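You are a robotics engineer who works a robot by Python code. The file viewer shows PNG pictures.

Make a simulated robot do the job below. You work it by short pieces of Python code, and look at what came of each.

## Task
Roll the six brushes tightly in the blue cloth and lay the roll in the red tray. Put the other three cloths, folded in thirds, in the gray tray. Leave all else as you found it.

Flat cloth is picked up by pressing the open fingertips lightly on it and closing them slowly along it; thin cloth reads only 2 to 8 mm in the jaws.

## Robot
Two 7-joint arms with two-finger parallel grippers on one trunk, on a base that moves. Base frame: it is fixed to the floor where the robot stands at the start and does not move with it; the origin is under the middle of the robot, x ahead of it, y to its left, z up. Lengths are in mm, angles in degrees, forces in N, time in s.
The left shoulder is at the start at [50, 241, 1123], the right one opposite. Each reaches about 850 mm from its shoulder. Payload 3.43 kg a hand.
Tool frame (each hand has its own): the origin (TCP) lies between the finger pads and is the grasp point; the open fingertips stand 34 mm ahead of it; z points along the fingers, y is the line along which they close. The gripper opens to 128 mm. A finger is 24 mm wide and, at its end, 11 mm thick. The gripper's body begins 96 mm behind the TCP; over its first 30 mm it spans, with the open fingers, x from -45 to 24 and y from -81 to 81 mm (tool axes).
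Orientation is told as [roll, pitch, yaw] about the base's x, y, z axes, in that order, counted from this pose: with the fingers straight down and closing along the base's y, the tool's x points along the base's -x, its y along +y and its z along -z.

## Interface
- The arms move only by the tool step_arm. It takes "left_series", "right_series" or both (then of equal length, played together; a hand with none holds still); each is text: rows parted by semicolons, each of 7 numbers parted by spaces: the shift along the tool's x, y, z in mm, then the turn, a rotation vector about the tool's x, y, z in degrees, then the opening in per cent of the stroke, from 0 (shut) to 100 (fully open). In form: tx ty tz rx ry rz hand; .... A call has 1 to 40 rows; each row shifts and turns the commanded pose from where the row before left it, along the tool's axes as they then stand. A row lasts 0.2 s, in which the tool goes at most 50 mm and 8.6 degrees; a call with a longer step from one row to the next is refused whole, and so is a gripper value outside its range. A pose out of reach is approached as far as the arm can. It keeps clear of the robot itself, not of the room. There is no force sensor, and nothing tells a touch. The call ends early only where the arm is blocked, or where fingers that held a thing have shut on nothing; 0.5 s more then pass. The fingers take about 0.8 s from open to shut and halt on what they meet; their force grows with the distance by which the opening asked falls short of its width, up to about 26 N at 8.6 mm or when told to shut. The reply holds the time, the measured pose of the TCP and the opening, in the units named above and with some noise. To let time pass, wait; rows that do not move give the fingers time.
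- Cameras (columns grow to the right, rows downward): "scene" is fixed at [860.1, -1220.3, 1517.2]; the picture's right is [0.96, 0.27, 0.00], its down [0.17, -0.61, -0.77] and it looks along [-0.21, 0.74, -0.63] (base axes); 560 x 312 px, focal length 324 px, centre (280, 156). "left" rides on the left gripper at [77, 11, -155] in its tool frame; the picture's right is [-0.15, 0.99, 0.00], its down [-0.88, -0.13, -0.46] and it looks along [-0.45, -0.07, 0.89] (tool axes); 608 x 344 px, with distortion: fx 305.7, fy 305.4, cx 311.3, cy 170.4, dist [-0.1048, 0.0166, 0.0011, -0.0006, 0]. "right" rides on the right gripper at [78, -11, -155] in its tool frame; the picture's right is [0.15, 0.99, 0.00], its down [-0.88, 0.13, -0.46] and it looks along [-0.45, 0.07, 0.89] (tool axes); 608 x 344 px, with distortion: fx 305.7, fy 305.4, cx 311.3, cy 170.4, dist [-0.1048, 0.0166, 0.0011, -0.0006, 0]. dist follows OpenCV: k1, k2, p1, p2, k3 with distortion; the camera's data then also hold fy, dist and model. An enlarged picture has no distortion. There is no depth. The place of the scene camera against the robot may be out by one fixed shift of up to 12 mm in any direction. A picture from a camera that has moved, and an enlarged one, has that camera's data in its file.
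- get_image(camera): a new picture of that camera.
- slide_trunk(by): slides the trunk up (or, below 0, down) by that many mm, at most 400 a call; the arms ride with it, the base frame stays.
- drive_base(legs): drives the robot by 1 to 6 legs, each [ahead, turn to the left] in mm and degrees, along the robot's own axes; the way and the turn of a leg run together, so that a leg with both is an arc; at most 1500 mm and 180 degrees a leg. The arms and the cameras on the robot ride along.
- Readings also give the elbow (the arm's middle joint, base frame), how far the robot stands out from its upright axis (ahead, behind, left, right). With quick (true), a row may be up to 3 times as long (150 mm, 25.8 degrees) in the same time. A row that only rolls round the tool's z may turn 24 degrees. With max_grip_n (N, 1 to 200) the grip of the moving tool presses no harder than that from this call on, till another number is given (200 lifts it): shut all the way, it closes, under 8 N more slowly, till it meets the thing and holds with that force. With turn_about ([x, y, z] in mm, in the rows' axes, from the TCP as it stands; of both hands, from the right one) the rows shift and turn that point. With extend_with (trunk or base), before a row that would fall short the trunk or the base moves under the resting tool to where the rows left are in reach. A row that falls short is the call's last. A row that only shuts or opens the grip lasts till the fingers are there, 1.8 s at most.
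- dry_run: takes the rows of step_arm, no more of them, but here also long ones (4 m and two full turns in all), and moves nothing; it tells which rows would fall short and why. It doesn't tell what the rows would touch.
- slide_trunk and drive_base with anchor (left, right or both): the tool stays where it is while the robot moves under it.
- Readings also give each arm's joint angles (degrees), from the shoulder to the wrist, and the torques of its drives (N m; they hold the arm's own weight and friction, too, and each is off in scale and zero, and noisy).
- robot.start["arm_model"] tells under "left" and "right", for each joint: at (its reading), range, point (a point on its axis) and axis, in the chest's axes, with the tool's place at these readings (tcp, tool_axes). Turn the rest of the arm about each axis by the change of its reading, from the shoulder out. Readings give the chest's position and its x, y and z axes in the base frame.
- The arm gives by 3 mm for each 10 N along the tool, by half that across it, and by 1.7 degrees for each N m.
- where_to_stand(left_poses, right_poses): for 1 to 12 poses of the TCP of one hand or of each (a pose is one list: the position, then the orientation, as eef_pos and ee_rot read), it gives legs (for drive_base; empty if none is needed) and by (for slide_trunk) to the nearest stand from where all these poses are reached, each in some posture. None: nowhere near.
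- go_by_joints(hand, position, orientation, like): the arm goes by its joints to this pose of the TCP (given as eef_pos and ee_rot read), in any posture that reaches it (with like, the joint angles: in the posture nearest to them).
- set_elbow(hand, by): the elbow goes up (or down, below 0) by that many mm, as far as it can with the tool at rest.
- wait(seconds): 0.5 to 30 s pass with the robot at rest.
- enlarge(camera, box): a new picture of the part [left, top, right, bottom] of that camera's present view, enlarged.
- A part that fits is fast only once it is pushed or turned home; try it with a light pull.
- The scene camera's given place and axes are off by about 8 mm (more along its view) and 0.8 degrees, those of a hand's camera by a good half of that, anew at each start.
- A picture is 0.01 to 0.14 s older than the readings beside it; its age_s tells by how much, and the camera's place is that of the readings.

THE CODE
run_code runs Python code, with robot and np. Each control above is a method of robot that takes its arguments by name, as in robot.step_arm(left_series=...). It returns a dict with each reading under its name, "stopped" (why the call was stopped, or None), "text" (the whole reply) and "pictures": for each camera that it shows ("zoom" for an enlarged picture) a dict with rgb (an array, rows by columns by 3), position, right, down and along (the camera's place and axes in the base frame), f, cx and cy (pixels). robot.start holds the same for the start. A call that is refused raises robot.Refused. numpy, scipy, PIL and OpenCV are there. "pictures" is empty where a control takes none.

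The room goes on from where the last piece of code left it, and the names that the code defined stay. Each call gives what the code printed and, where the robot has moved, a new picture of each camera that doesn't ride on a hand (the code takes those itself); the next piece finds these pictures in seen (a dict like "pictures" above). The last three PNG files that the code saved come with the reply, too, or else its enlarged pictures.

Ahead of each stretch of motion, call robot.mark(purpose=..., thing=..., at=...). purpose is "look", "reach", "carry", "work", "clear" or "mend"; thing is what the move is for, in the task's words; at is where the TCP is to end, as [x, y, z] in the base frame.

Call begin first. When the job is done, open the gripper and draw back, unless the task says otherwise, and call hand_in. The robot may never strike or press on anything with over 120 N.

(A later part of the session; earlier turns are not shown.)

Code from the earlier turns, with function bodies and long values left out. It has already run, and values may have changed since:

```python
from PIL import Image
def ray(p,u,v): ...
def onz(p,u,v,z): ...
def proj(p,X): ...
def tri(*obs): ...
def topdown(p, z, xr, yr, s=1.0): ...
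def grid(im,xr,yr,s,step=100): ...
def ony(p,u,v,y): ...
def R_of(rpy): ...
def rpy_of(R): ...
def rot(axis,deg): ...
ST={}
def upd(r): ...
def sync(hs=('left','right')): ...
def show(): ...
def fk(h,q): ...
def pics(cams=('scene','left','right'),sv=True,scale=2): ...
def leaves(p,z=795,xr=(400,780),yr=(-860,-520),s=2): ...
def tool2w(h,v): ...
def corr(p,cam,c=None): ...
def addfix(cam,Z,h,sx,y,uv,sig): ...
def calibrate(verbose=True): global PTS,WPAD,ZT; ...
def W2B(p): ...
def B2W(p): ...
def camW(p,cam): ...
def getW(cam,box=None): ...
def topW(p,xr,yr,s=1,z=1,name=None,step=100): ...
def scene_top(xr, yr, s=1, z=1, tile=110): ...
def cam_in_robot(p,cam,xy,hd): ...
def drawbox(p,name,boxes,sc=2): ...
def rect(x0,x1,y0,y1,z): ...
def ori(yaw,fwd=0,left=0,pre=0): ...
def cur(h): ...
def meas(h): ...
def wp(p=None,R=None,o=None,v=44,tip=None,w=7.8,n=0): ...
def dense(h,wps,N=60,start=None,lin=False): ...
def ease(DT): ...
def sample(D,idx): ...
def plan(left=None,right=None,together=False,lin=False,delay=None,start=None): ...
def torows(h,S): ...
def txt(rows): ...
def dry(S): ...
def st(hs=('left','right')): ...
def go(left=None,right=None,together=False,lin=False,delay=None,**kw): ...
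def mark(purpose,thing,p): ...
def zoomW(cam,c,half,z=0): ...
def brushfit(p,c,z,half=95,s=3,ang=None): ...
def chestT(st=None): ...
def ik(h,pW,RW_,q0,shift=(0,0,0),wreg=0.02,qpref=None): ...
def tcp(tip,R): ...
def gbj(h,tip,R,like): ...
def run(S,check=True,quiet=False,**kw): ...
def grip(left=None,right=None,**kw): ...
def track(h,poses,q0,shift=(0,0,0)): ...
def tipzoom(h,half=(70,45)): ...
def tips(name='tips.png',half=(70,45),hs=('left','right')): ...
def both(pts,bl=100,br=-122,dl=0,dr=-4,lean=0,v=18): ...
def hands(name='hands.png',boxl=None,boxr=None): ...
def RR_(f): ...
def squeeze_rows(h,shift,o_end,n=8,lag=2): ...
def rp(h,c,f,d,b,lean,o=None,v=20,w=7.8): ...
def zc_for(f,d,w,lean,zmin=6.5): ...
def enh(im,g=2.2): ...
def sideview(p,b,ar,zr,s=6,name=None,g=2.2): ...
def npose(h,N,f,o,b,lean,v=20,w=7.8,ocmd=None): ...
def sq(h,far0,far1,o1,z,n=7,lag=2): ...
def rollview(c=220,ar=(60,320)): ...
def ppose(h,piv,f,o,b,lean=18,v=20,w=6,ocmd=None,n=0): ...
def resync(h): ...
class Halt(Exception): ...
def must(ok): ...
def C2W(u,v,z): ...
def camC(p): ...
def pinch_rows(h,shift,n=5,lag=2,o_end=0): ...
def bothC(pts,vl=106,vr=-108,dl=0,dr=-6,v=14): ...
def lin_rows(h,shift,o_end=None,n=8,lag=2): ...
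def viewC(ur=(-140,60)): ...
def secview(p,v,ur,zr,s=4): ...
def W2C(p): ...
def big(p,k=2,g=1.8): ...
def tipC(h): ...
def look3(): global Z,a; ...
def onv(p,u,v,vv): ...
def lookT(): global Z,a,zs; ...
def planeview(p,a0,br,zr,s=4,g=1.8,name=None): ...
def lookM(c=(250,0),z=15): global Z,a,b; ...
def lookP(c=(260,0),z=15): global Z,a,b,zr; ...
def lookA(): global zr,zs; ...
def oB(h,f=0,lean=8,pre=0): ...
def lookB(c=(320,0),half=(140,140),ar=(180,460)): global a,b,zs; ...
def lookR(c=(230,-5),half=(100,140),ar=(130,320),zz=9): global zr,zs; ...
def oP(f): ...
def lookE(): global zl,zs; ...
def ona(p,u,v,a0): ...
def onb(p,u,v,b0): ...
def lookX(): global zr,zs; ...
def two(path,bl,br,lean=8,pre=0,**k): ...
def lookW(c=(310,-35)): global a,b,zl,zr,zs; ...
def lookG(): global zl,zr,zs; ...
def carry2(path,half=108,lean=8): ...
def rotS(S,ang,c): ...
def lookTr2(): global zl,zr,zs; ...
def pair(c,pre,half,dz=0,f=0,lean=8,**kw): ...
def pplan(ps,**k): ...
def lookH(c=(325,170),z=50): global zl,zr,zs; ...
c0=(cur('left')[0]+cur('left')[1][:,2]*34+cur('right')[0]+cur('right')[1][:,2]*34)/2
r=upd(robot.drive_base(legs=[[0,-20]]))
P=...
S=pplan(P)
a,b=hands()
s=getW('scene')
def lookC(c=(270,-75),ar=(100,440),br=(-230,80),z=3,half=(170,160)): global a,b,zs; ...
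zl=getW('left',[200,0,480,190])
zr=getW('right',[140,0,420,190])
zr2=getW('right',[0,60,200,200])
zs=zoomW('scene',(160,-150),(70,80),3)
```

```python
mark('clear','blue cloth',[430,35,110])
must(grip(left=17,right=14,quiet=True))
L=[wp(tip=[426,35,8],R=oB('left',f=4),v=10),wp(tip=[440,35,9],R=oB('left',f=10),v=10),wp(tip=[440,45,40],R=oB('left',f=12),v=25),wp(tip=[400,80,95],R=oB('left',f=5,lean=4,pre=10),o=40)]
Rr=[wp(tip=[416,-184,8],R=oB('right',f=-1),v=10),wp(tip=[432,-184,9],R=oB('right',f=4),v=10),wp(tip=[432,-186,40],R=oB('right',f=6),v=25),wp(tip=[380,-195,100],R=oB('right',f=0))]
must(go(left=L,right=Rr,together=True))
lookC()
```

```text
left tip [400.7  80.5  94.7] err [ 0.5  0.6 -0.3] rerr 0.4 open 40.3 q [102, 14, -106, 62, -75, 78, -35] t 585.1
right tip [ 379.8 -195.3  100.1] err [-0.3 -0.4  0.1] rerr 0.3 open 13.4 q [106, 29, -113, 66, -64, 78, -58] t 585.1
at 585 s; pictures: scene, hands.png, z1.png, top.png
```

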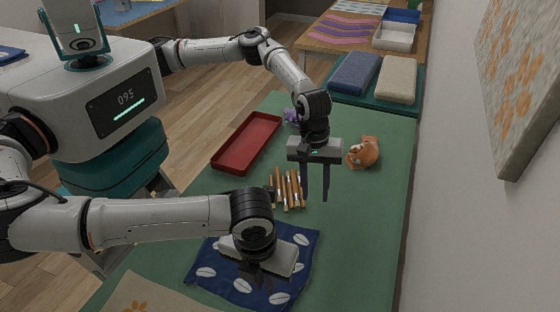

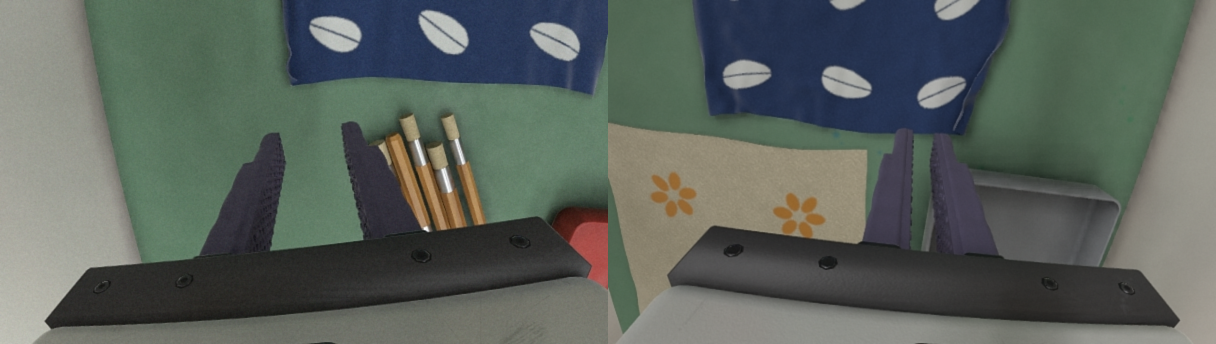

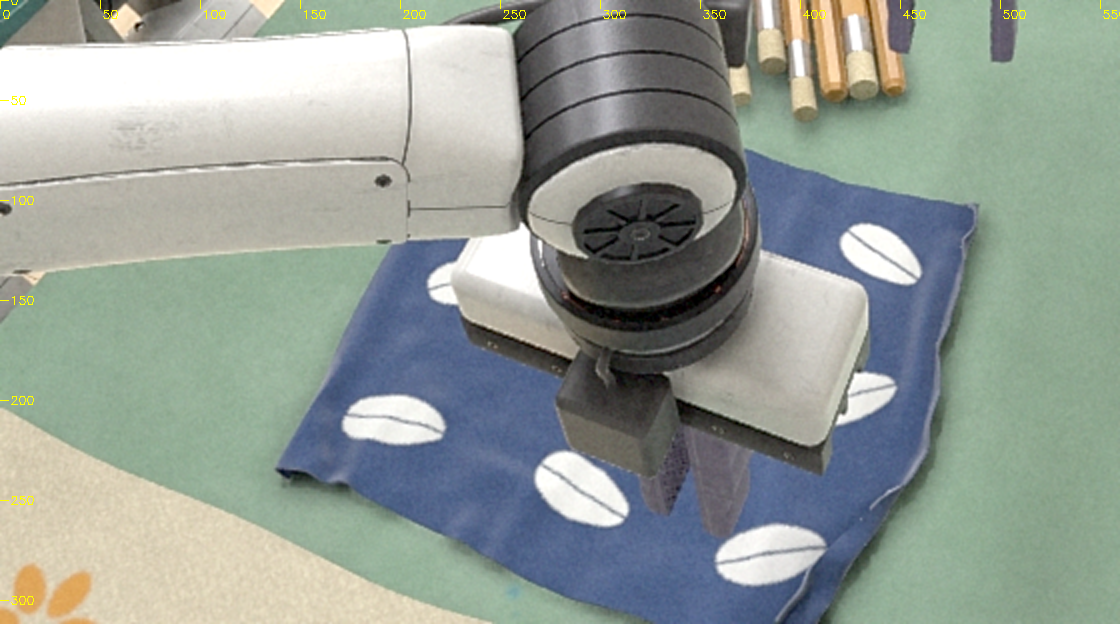

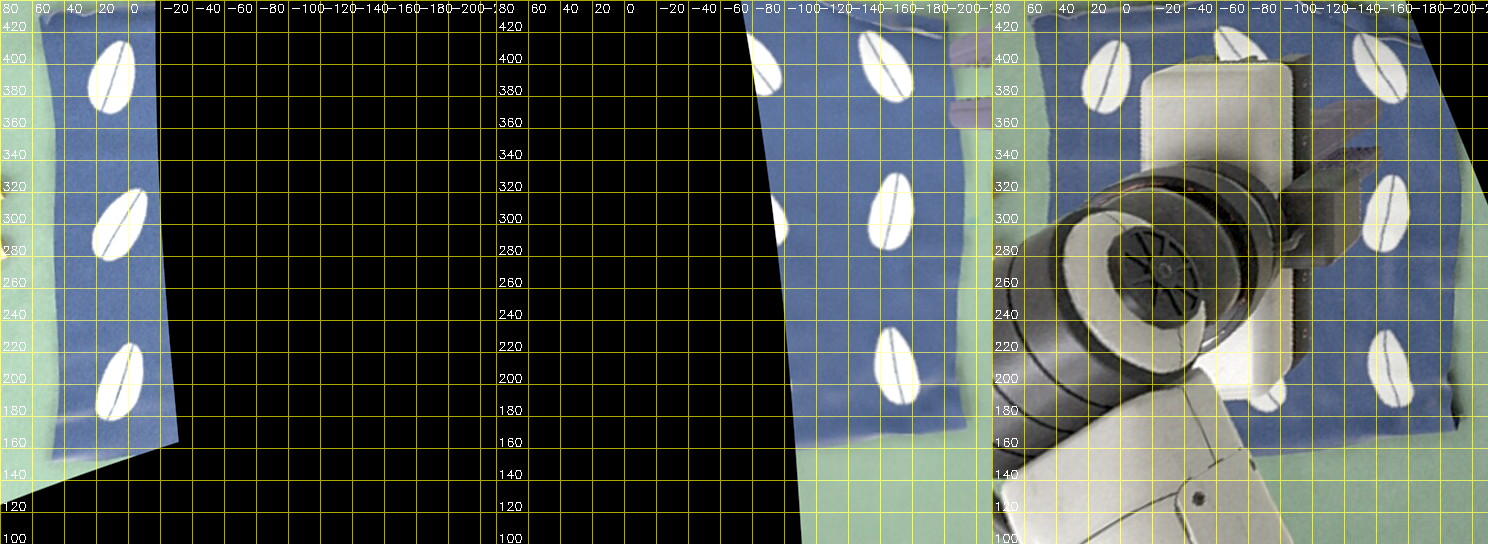

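```python
zs=zoomW('scene',(295,165),(95,115),8);Image.fromarray(big(zs,2,1.6)).save('z1.png')
zl=getW('left',[330,90,520,240]);Image.fromarray(big(zl,2,1.6)).save('z2.png')
ar=(200,390);br=(55,275)
Image.fromarray(enh(np.hstack([topW(zs,ar,br,3,8,step=20),topW(zl,ar,br,3,8,step=20)]),1.4)).save('top.png')
```

```text
at 585 s; pictures: z1.png, z2.png, top.png
```

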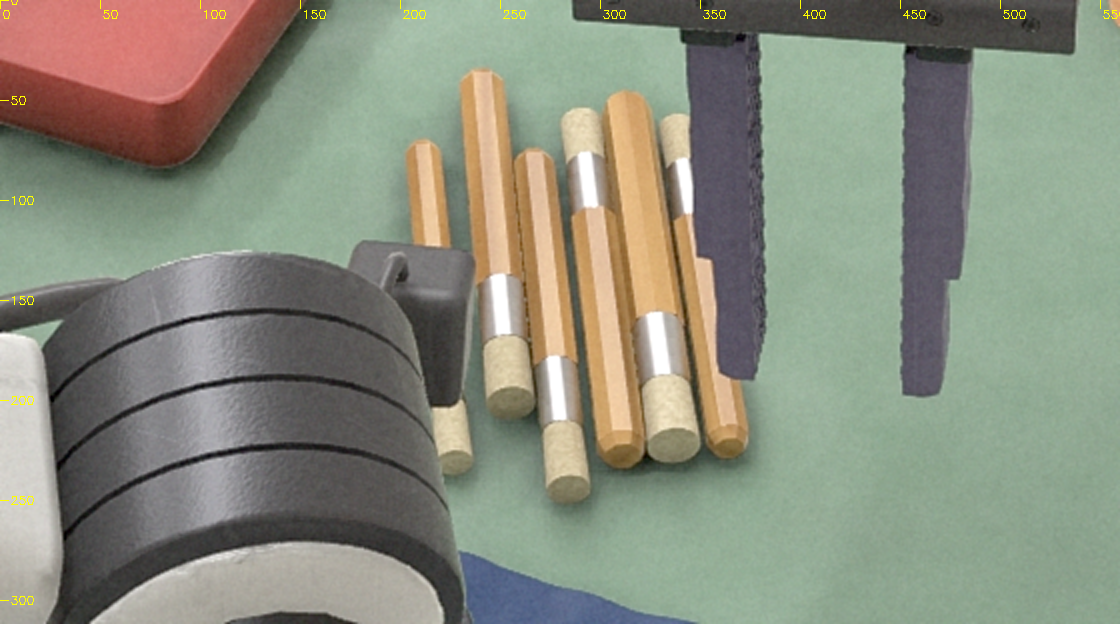

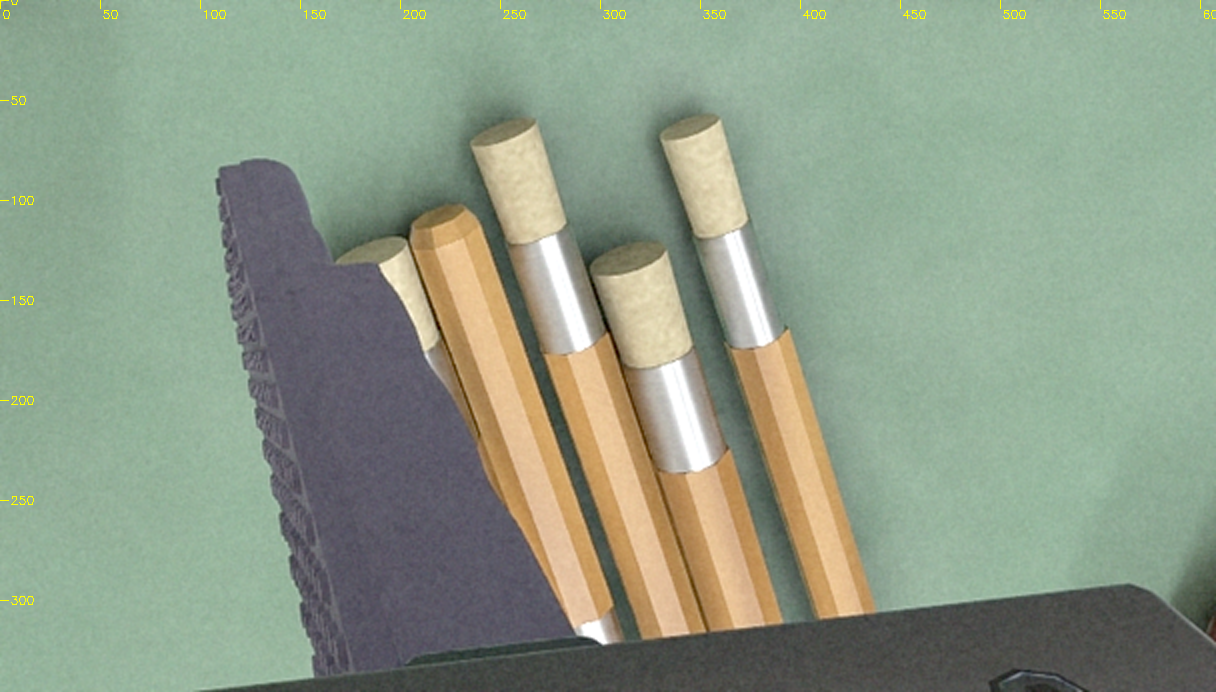

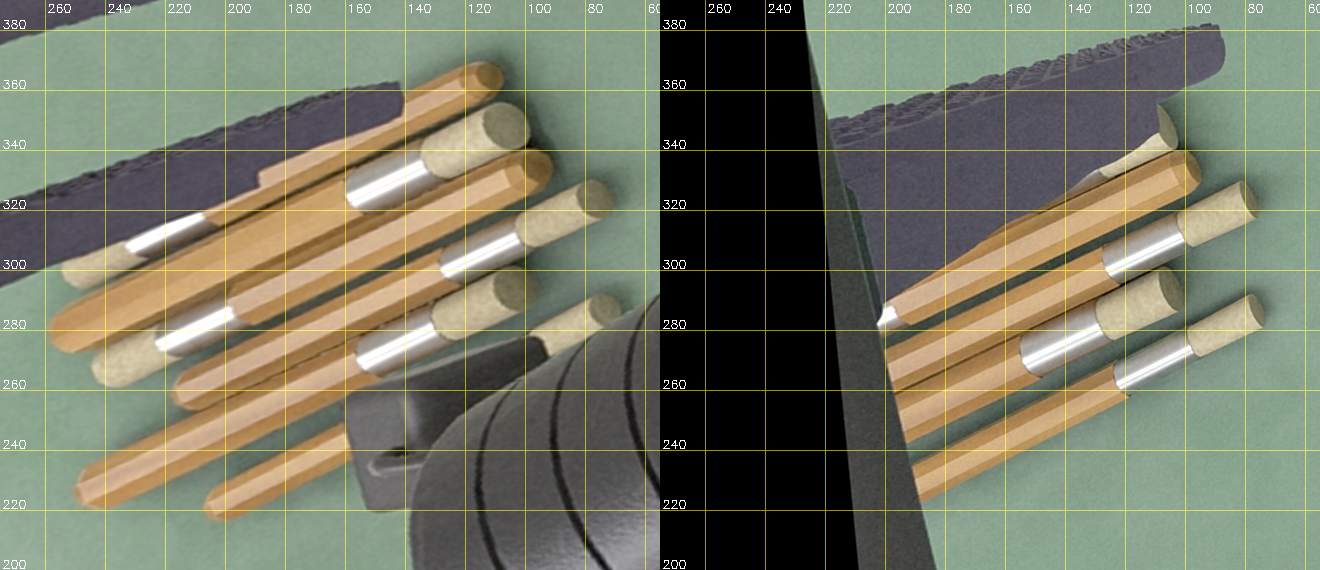

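```python
nn=np.array([np.cos(np.radians(25)),np.sin(np.radians(25)),0]);uu=np.array([np.sin(np.radians(25)),-np.cos(np.radians(25)),0])
def NU(n,u,z): return nn*n+uu*u+np.array([0,0,z])
RB=ori(90,pre=25)
mark('reach','brushes',NU(363.5,-99,70))
must(go(left=[wp(tip=[330,195,85],R=RB,o=62),wp(tip=NU(363.5,-99,36),R=RB,v=30)],right=[wp(tip=[260,-250,115],R=oB('right')),wp(tip=[140,-275,110],R=oB('right'),o=24)]))
def lookN(c=(295,165)):
    global zs,zl
    zs=zoomW('scene',c,(95,125),8);Image.fromarray(big(zs,2,1.6)).save('z1.png')
    zl=getW('left',[170,0,460,220]);Image.fromarray(big(zl,2,1.6)).save('z2.png')
    ar=(200,390);br=(55,275)
    Image.fromarray(enh(np.hstack([topW(zs,ar,br,3,8,step=20),topW(zl,ar,br,3,8,step=20)]),1.4)).save('top.png')
lookN()
```

```text
left tip [288.1 243.5  35.2] err [ 0.3  0.2 -0.8] rerr 0.2 open 62.2 q [106, 45, -116, 96, -80, 75, -18] t 587.0
right tip [ 139.9 -274.7  110.2] err [-0.1  0.2  0.2] rerr 0.3 open 24.5 q [124, 73, -117, 128, -74, 82, -38] t 587.0
at 587 s; pictures: scene, z1.png, z2.png, top.png
```

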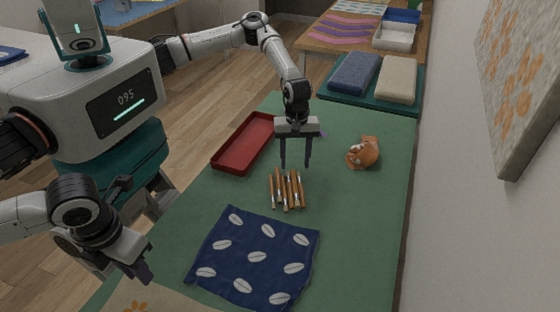

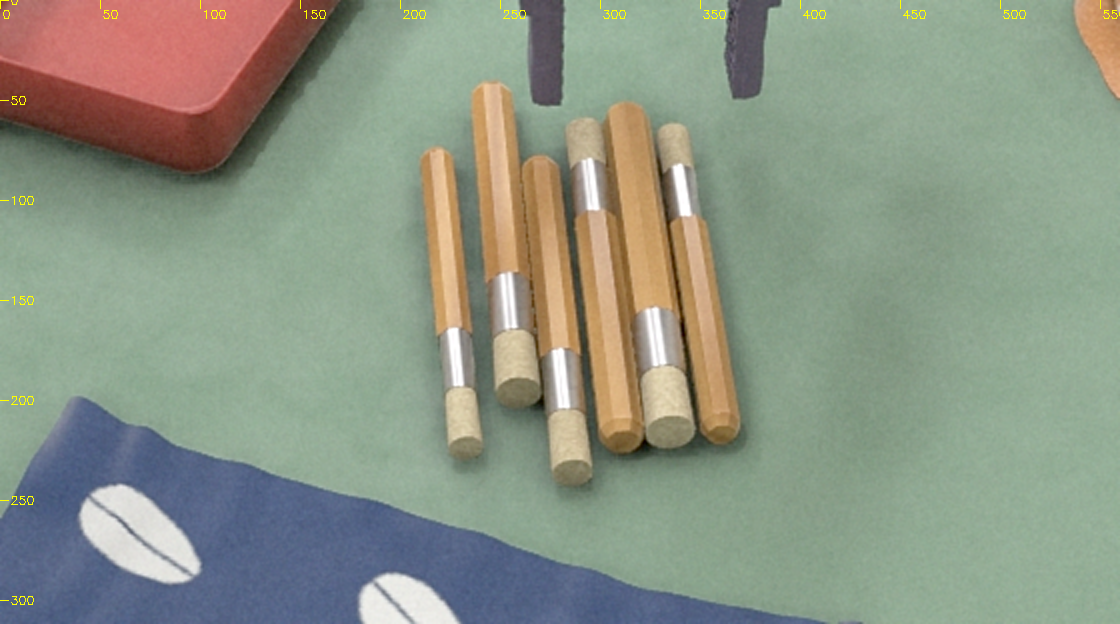

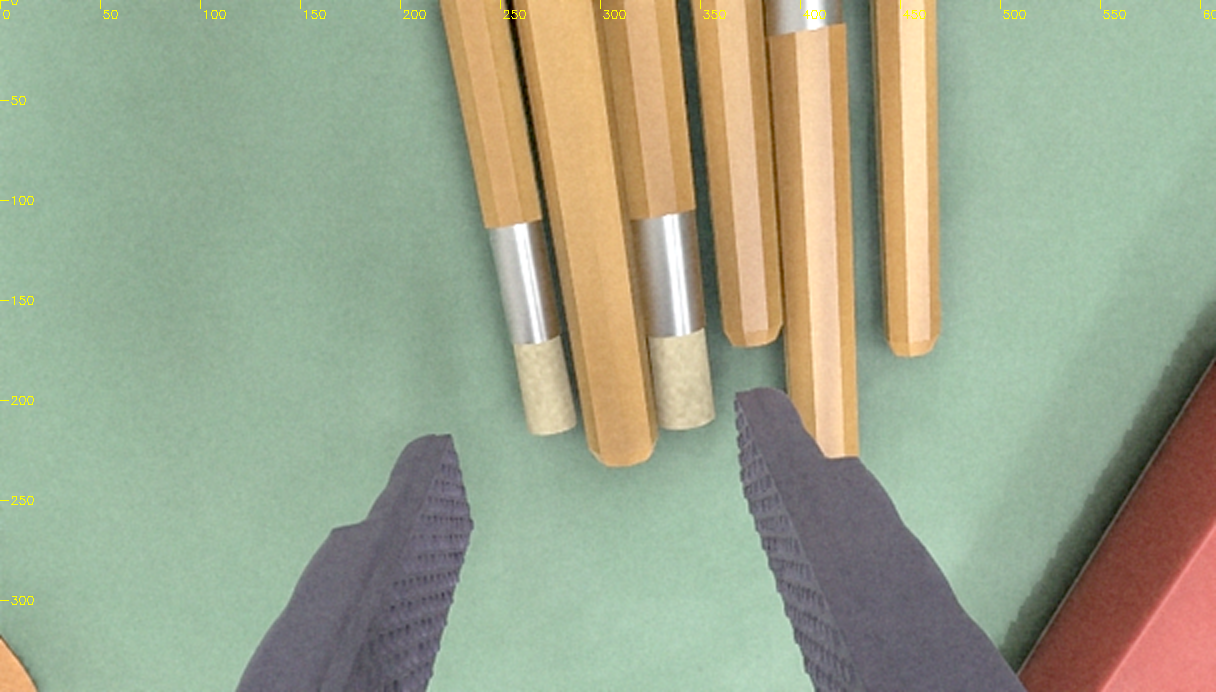

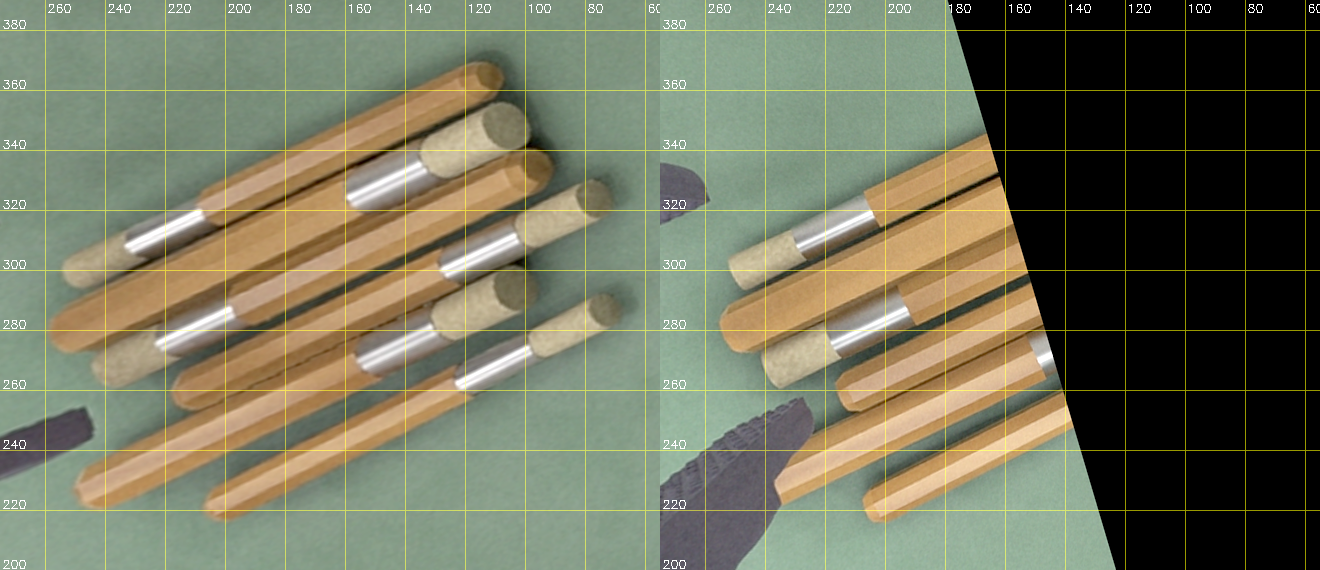

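```python
def nu(P): return round(float(P@nn),1),round(float(P@uu),1)
for nm,(u,v,z) in dict(e4=(375,173,10),n3=(357,205,9),f5=(393,190,10),f1=(262,214,9),e1=(275,217,10),e2=(311,233,11),e3=(343,214,10),e6=(455,178,9),f4=(360,150,10),n5=(428,200,10),f6=(441,150,9),n6=(470,150,9)).items(): print(nm,nu(onz(zl,u,v,z)))
print('tip near', nu(onz(zl,368,199,36)),nu(onz(zl,396,203,36)),'far',nu(onz(zl,226,218,36)))
for nm,(u,v,z) in dict(r1=(360,214,8),r2=(335,215,9),r3=(310,218,8),r4=(286,236,8),r5=(259,196,8),r6=(233,224,7),l5=(246,42,14),l4=(270,78,13)).items(): print(nm,nu(onz(zs,u,v,z)))
```

```text
e4 (325.5, -85.8)
n3 (335.4, -100.9)
f5 (317.5, -95.5)
f1 (383.1, -98.6)
e1 (376.8, -100.8)
e2 (360.0, -111.6)
e3 (342.9, -104.2)
e6 (287.3, -94.2)
f4 (331.7, -73.9)
n5 (300.7, -103.1)
f6 (293.9, -79.7)
n6 (280.5, -81.7)
tip near (332.6, -89.3) (320.7, -92.9) far (395.4, -88.8)
r1 (377.9, 50.2)
r2 (360.6, 51.1)
r3 (343.6, 52.2)
r4 (326.1, 67.2)
r5 (310.2, 30.7)
r6 (291.3, 54.2)
l5 (309.2, -122.3)
l4 (325.1, -82.1)
at 587 s; pictures: none, as the robot has not moved
```

```python
mark('mend','brushes',NU(378,-100,40))
must(go(left=[wp(tip=NU(363.3,-99.5,6),v=12)],quiet=True))
must(run({'left':pinch_rows('left',nn*-4.2,n=3,lag=1,o_end=30)},max_grip_n=7))
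print(meas('left')[2])
must(go(left=[wp(tip=NU(377,-99.5,6),v=6)]))
lookN()
```

```text
left tip [284.1 242.8   5.6] err [ 0.6  0.9 -0.4] rerr 0.3 open 43.8 q [102, 45, -116, 96, -83, 72, -17] t 590.2
43.8
left tip [300.7 249.5   5.6] err [ 1.  -0.  -0.4] rerr 0.2 open 43.8 q [101, 44, -116, 91, -82, 72, -21] t 591.6
at 593 s; pictures: scene, z1.png, z2.png, top.png
```

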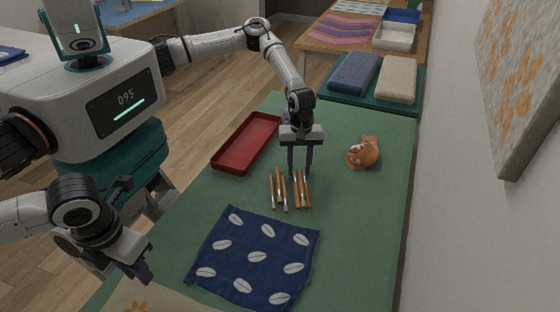

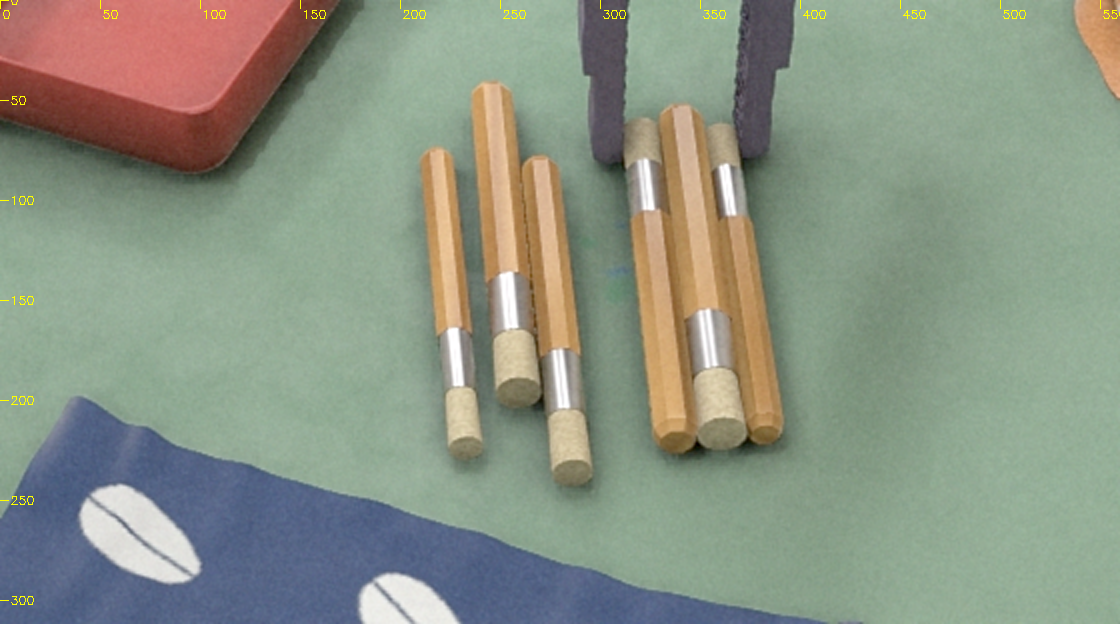

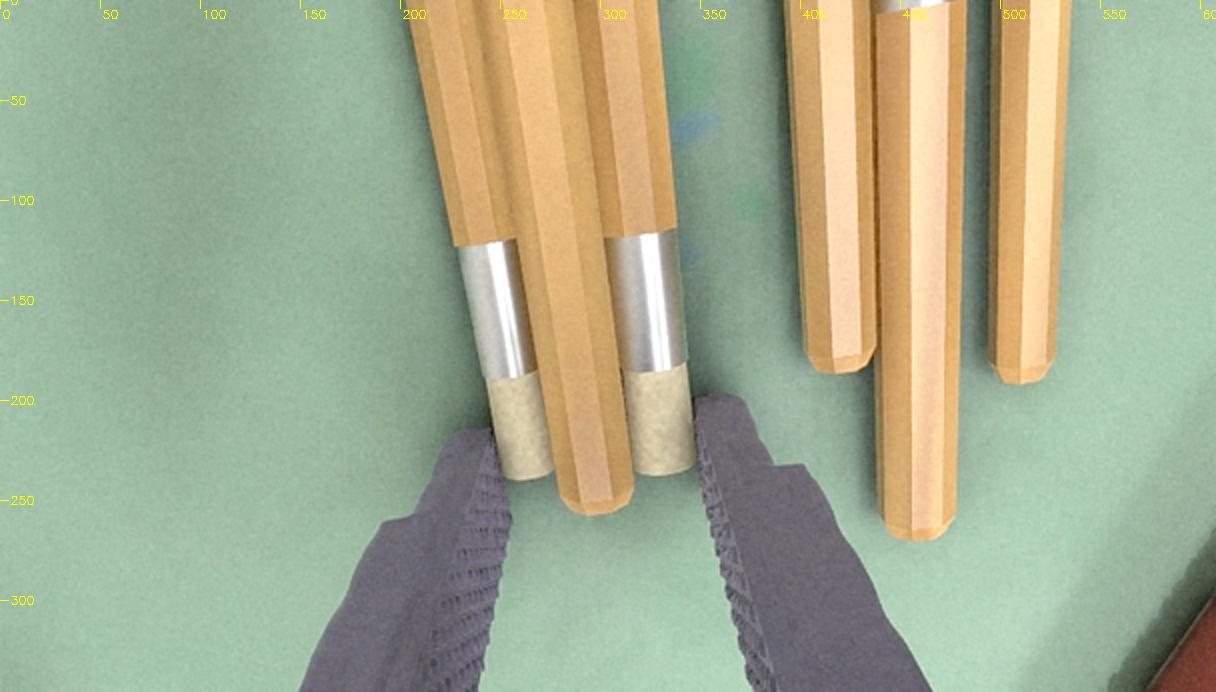

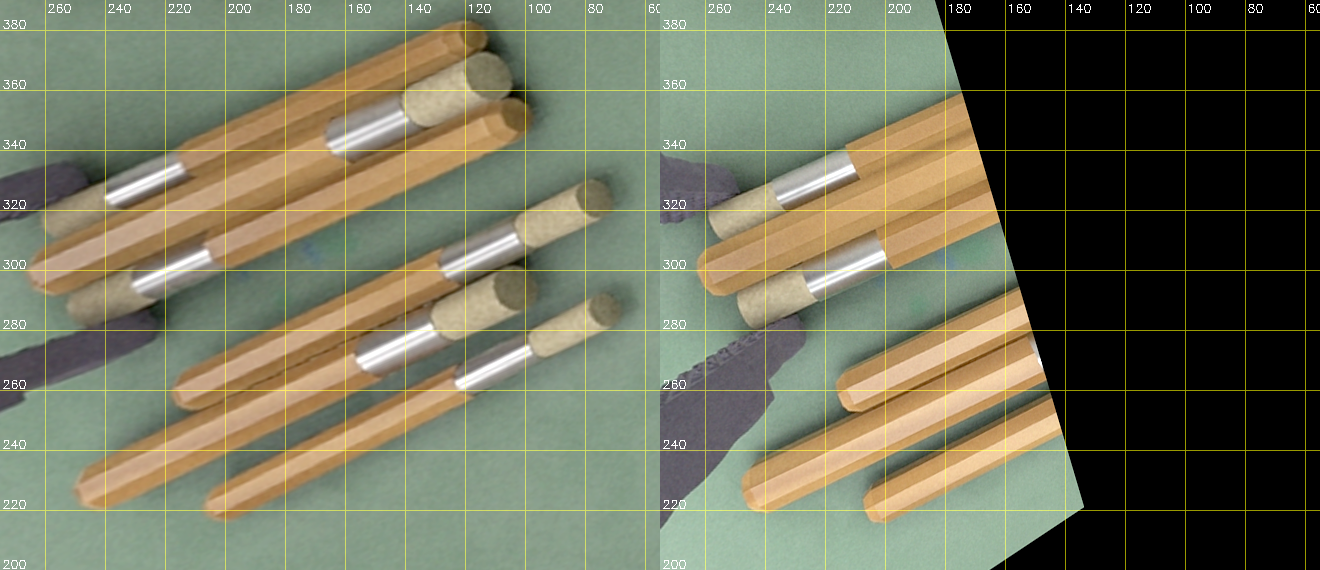

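```python
mark('reach','brushes',NU(377,-28,40))
must(grip(left=54,quiet=True))
must(go(left=[wp(tip=NU(377.3,-28,5.8),v=26)],quiet=True))
must(grip(left=30,max_grip_n=10))
zc=zoomW('scene',(295,-72),(160,140),2);Image.fromarray(big(zc,2,1.8)).save('z1.png')
Image.fromarray(enh(topW(zc,(130,470),(-220,80),2.5,2,step=20),1.6)).save('top.png')
zl=getW('left',[170,0,460,220]);Image.fromarray(big(zl,1,1.6)).save('z2.png')
```

```text
left tip [331.3 185.1   6. ] err [1.1 0.3 0.2] rerr 0.1 open 43.5 q [99, 32, -114, 82, -79, 72, -18] t 599.8
at 601 s; pictures: scene, z1.png, top.png, z2.png
```

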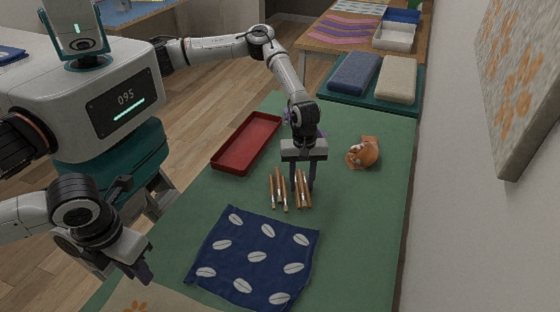

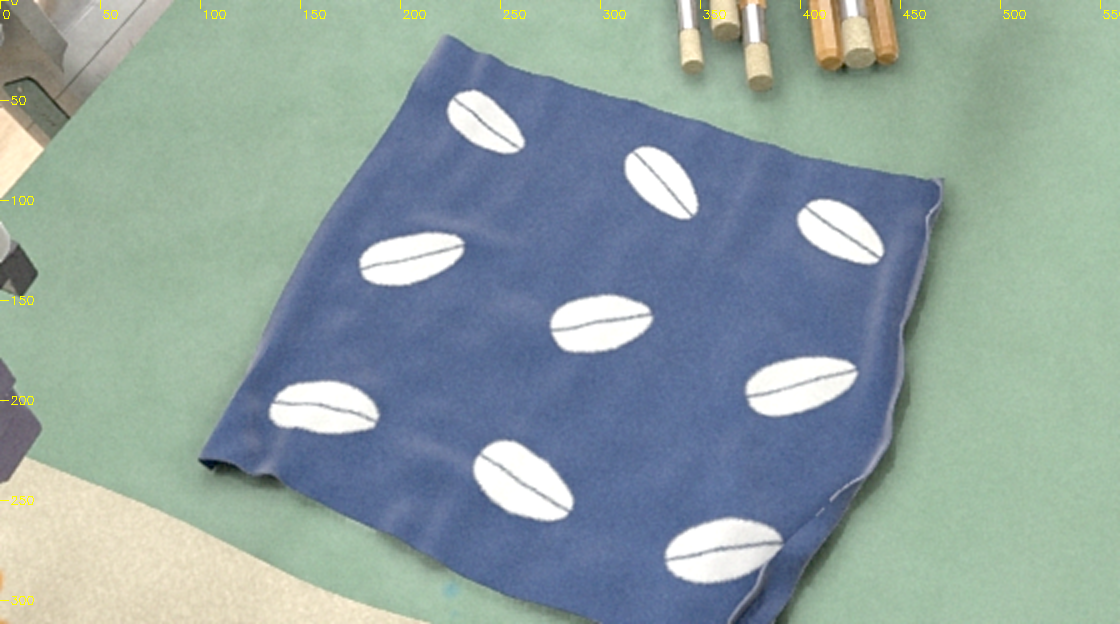

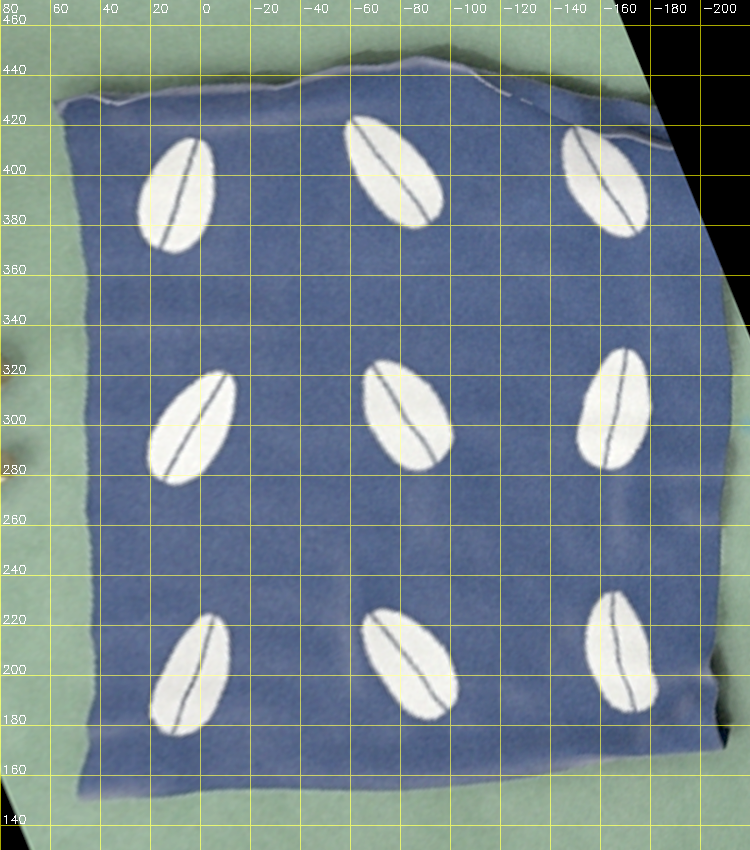

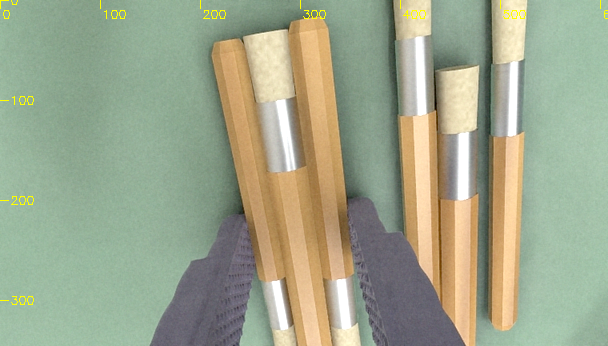

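```python
PC=np.array([263,-82.])
mark('carry','brushes',[PC[0],PC[1],41])
p0=NU(377.3,-28,5.8)
must(go(left=[wp(tip=p0+[0,-4,32],v=22),wp(tip=[300,60,62],R=ori(90,pre=14)),wp(tip=[PC[0]+1,PC[1]+6,34],R=ori(90,pre=1)),wp(tip=[PC[0],PC[1],7.2],R=ori(90,pre=1),v=12)]))
def lookP(c=(263,-82)):
    global zs,zl,zr
    zs=zoomW('scene',c,(75,135),15);Image.fromarray(big(zs,2,1.7)).save('z1.png')
    zl=getW('left',[170,0,460,220]);zr=getW('right',[250,0,608,200]);Image.fromarray(np.hstack([big(zl,1,1.6)[:342],big(zr,1,1.6)[:342]]) if zl['rgb'].shape[0]==zr['rgb'].shape[0] else big(zl,1,1.6)).save('hands.png')
    Image.fromarray(enh(topW(zs,(c[0]-70,c[0]+70),(c[1]-145,c[1]+145),3.6,12,step=10),1.5)).save('top.png')
lookP()
```

```text
left tip [263.9 -81.4   7.1] err [ 0.8  0.6 -0.1] rerr 0.2 open 43.5 q [96, -5, -108, 70, -78, 74, -17] t 604.5
at 606 s; pictures: scene, z1.png, hands.png, top.png
```

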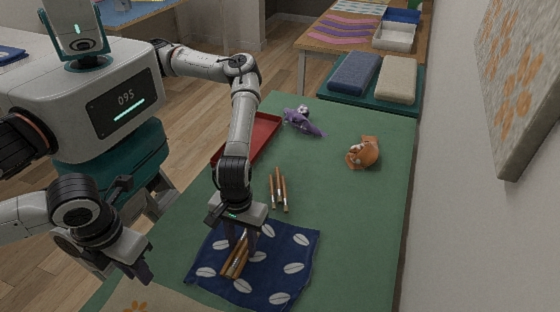

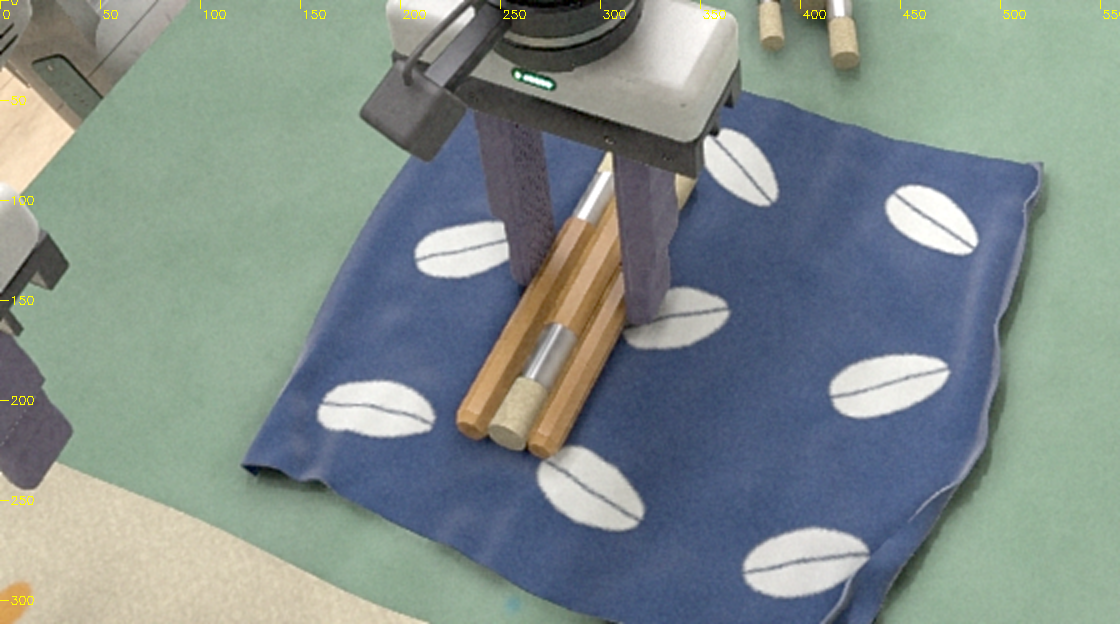

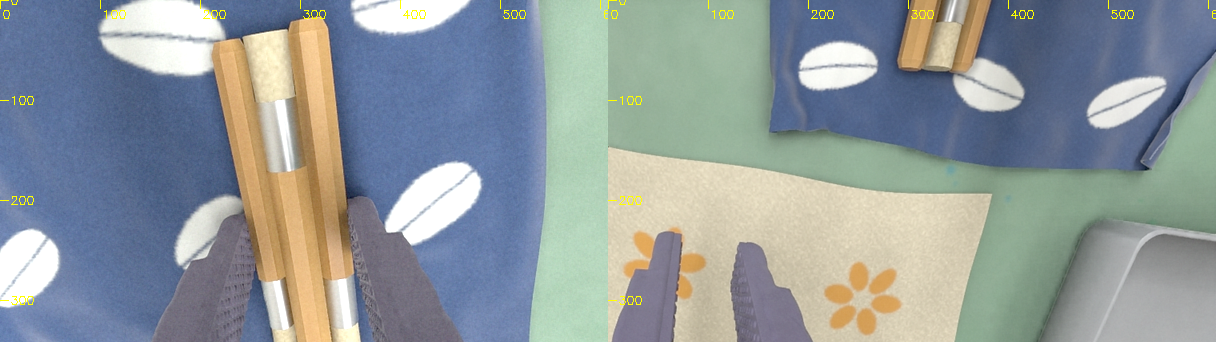

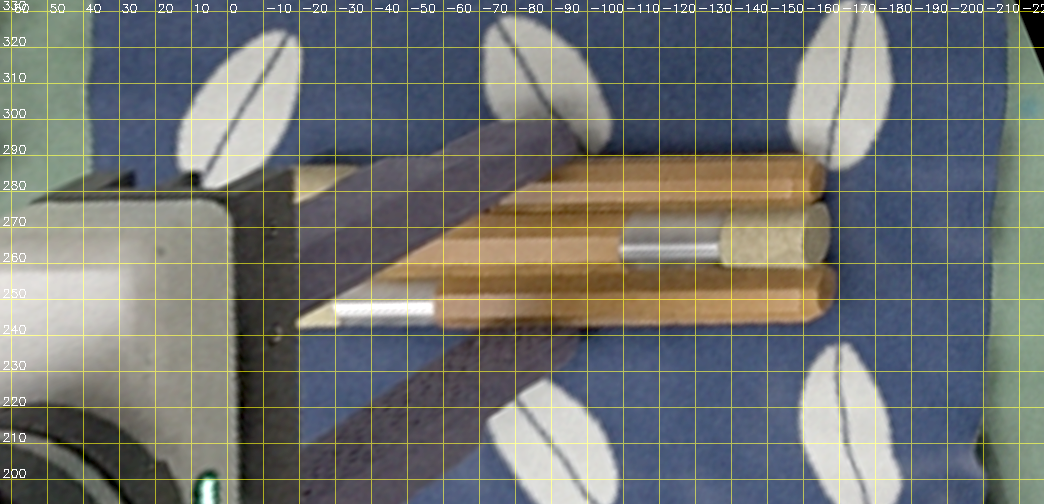

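```python
mark('clear','brushes',[PC[0],PC[1]+10,80])
must(grip(left=51,quiet=True,max_grip_n=200))
must(go(left=[wp(tip=[PC[0],PC[1],32],v=22),wp(tip=[PC[0]-3,PC[1]+30,58],R=ori(90,pre=4),o=40)],quiet=True))
mark('work','brushes',NU(312,-99,41))
must(go(left=[wp(tip=[235,190,62],R=ori(90,pre=20),o=8),wp(tip=NU(312,-143,30),R=RB,o=0),wp(tip=NU(312,-141,8),v=16),wp(tip=NU(312,-128,6.5),v=10),wp(tip=NU(312,-99,6.5),v=12)]))
lookN(c=(275,165))
```

```text
left tip [241.9 222.6   5.8] err [ 1.   0.9 -0.7] rerr 0.2 open 0.0 q [104, 47, -118, 106, -85, 71, -8] t 611.0
at 611 s; pictures: scene, z1.png, z2.png, top.png
```

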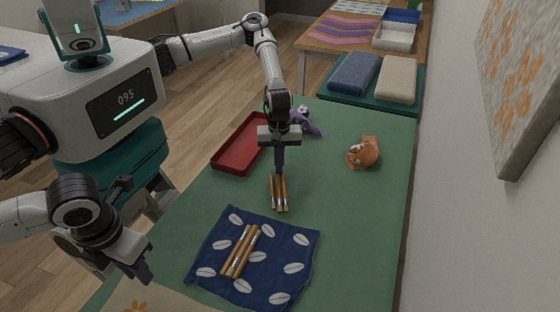

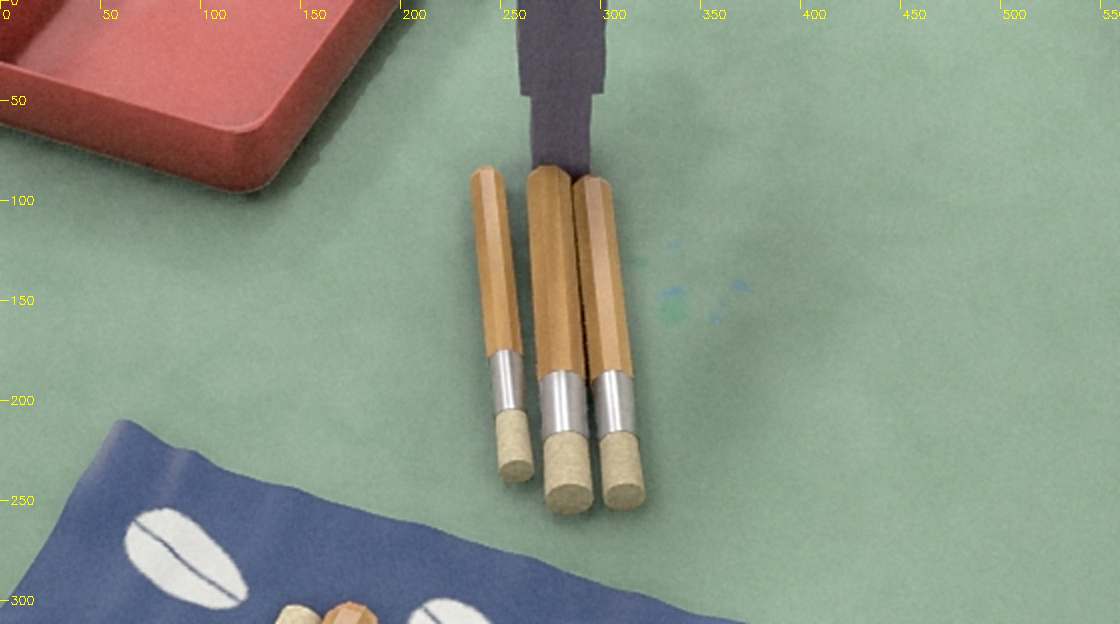

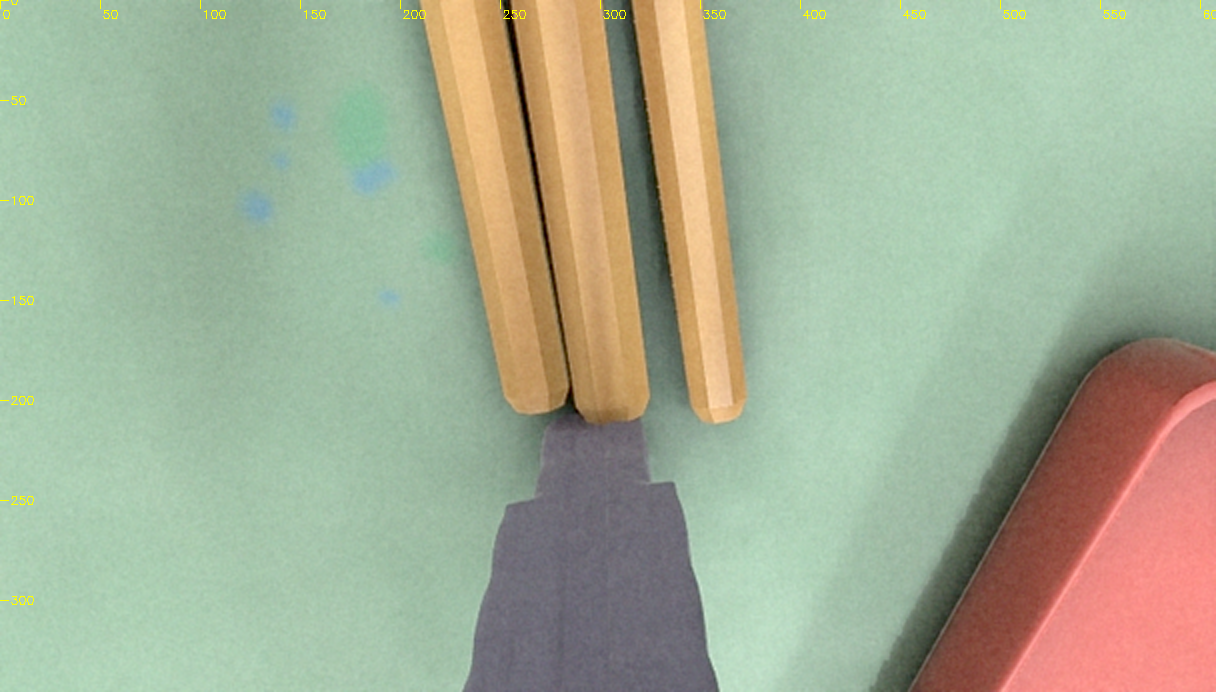

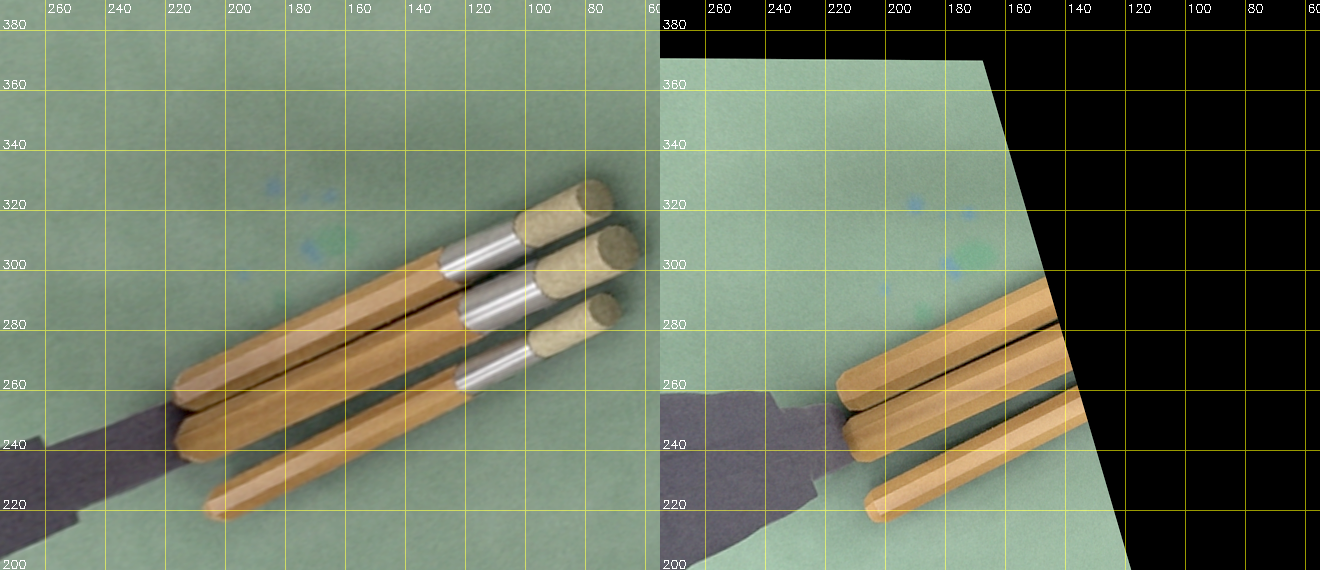

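```python
mark('reach','brushes',NU(317,-10,40))
o=46;h2=o/2-1
must(go(left=[wp(tip=NU(312,-105,14),v=12),wp(tip=NU(314,-98,32),o=14,v=16),wp(tip=NU(300+h2,-25,32),o=o,v=26),wp(tip=NU(300+h2,-10,22),v=14),wp(tip=NU(300+h2,-10,14.2),v=6)],quiet=True))
must(go(left=[wp(tip=NU(293.5+h2,-10,13),v=4),wp(tip=NU(298+h2,-10,10),v=4),wp(tip=NU(299+h2,-10,6),v=4)]))
lookN(c=(275,165))
```

```text
left tip [288.3 145.8  14. ] err [1.7 1.3 8. ] rerr 0.4 open 45.6 q [102, 31, -114, 92, -80, 72, -8] t 614.7
at 615 s; pictures: scene, z1.png, z2.png, top.png
```

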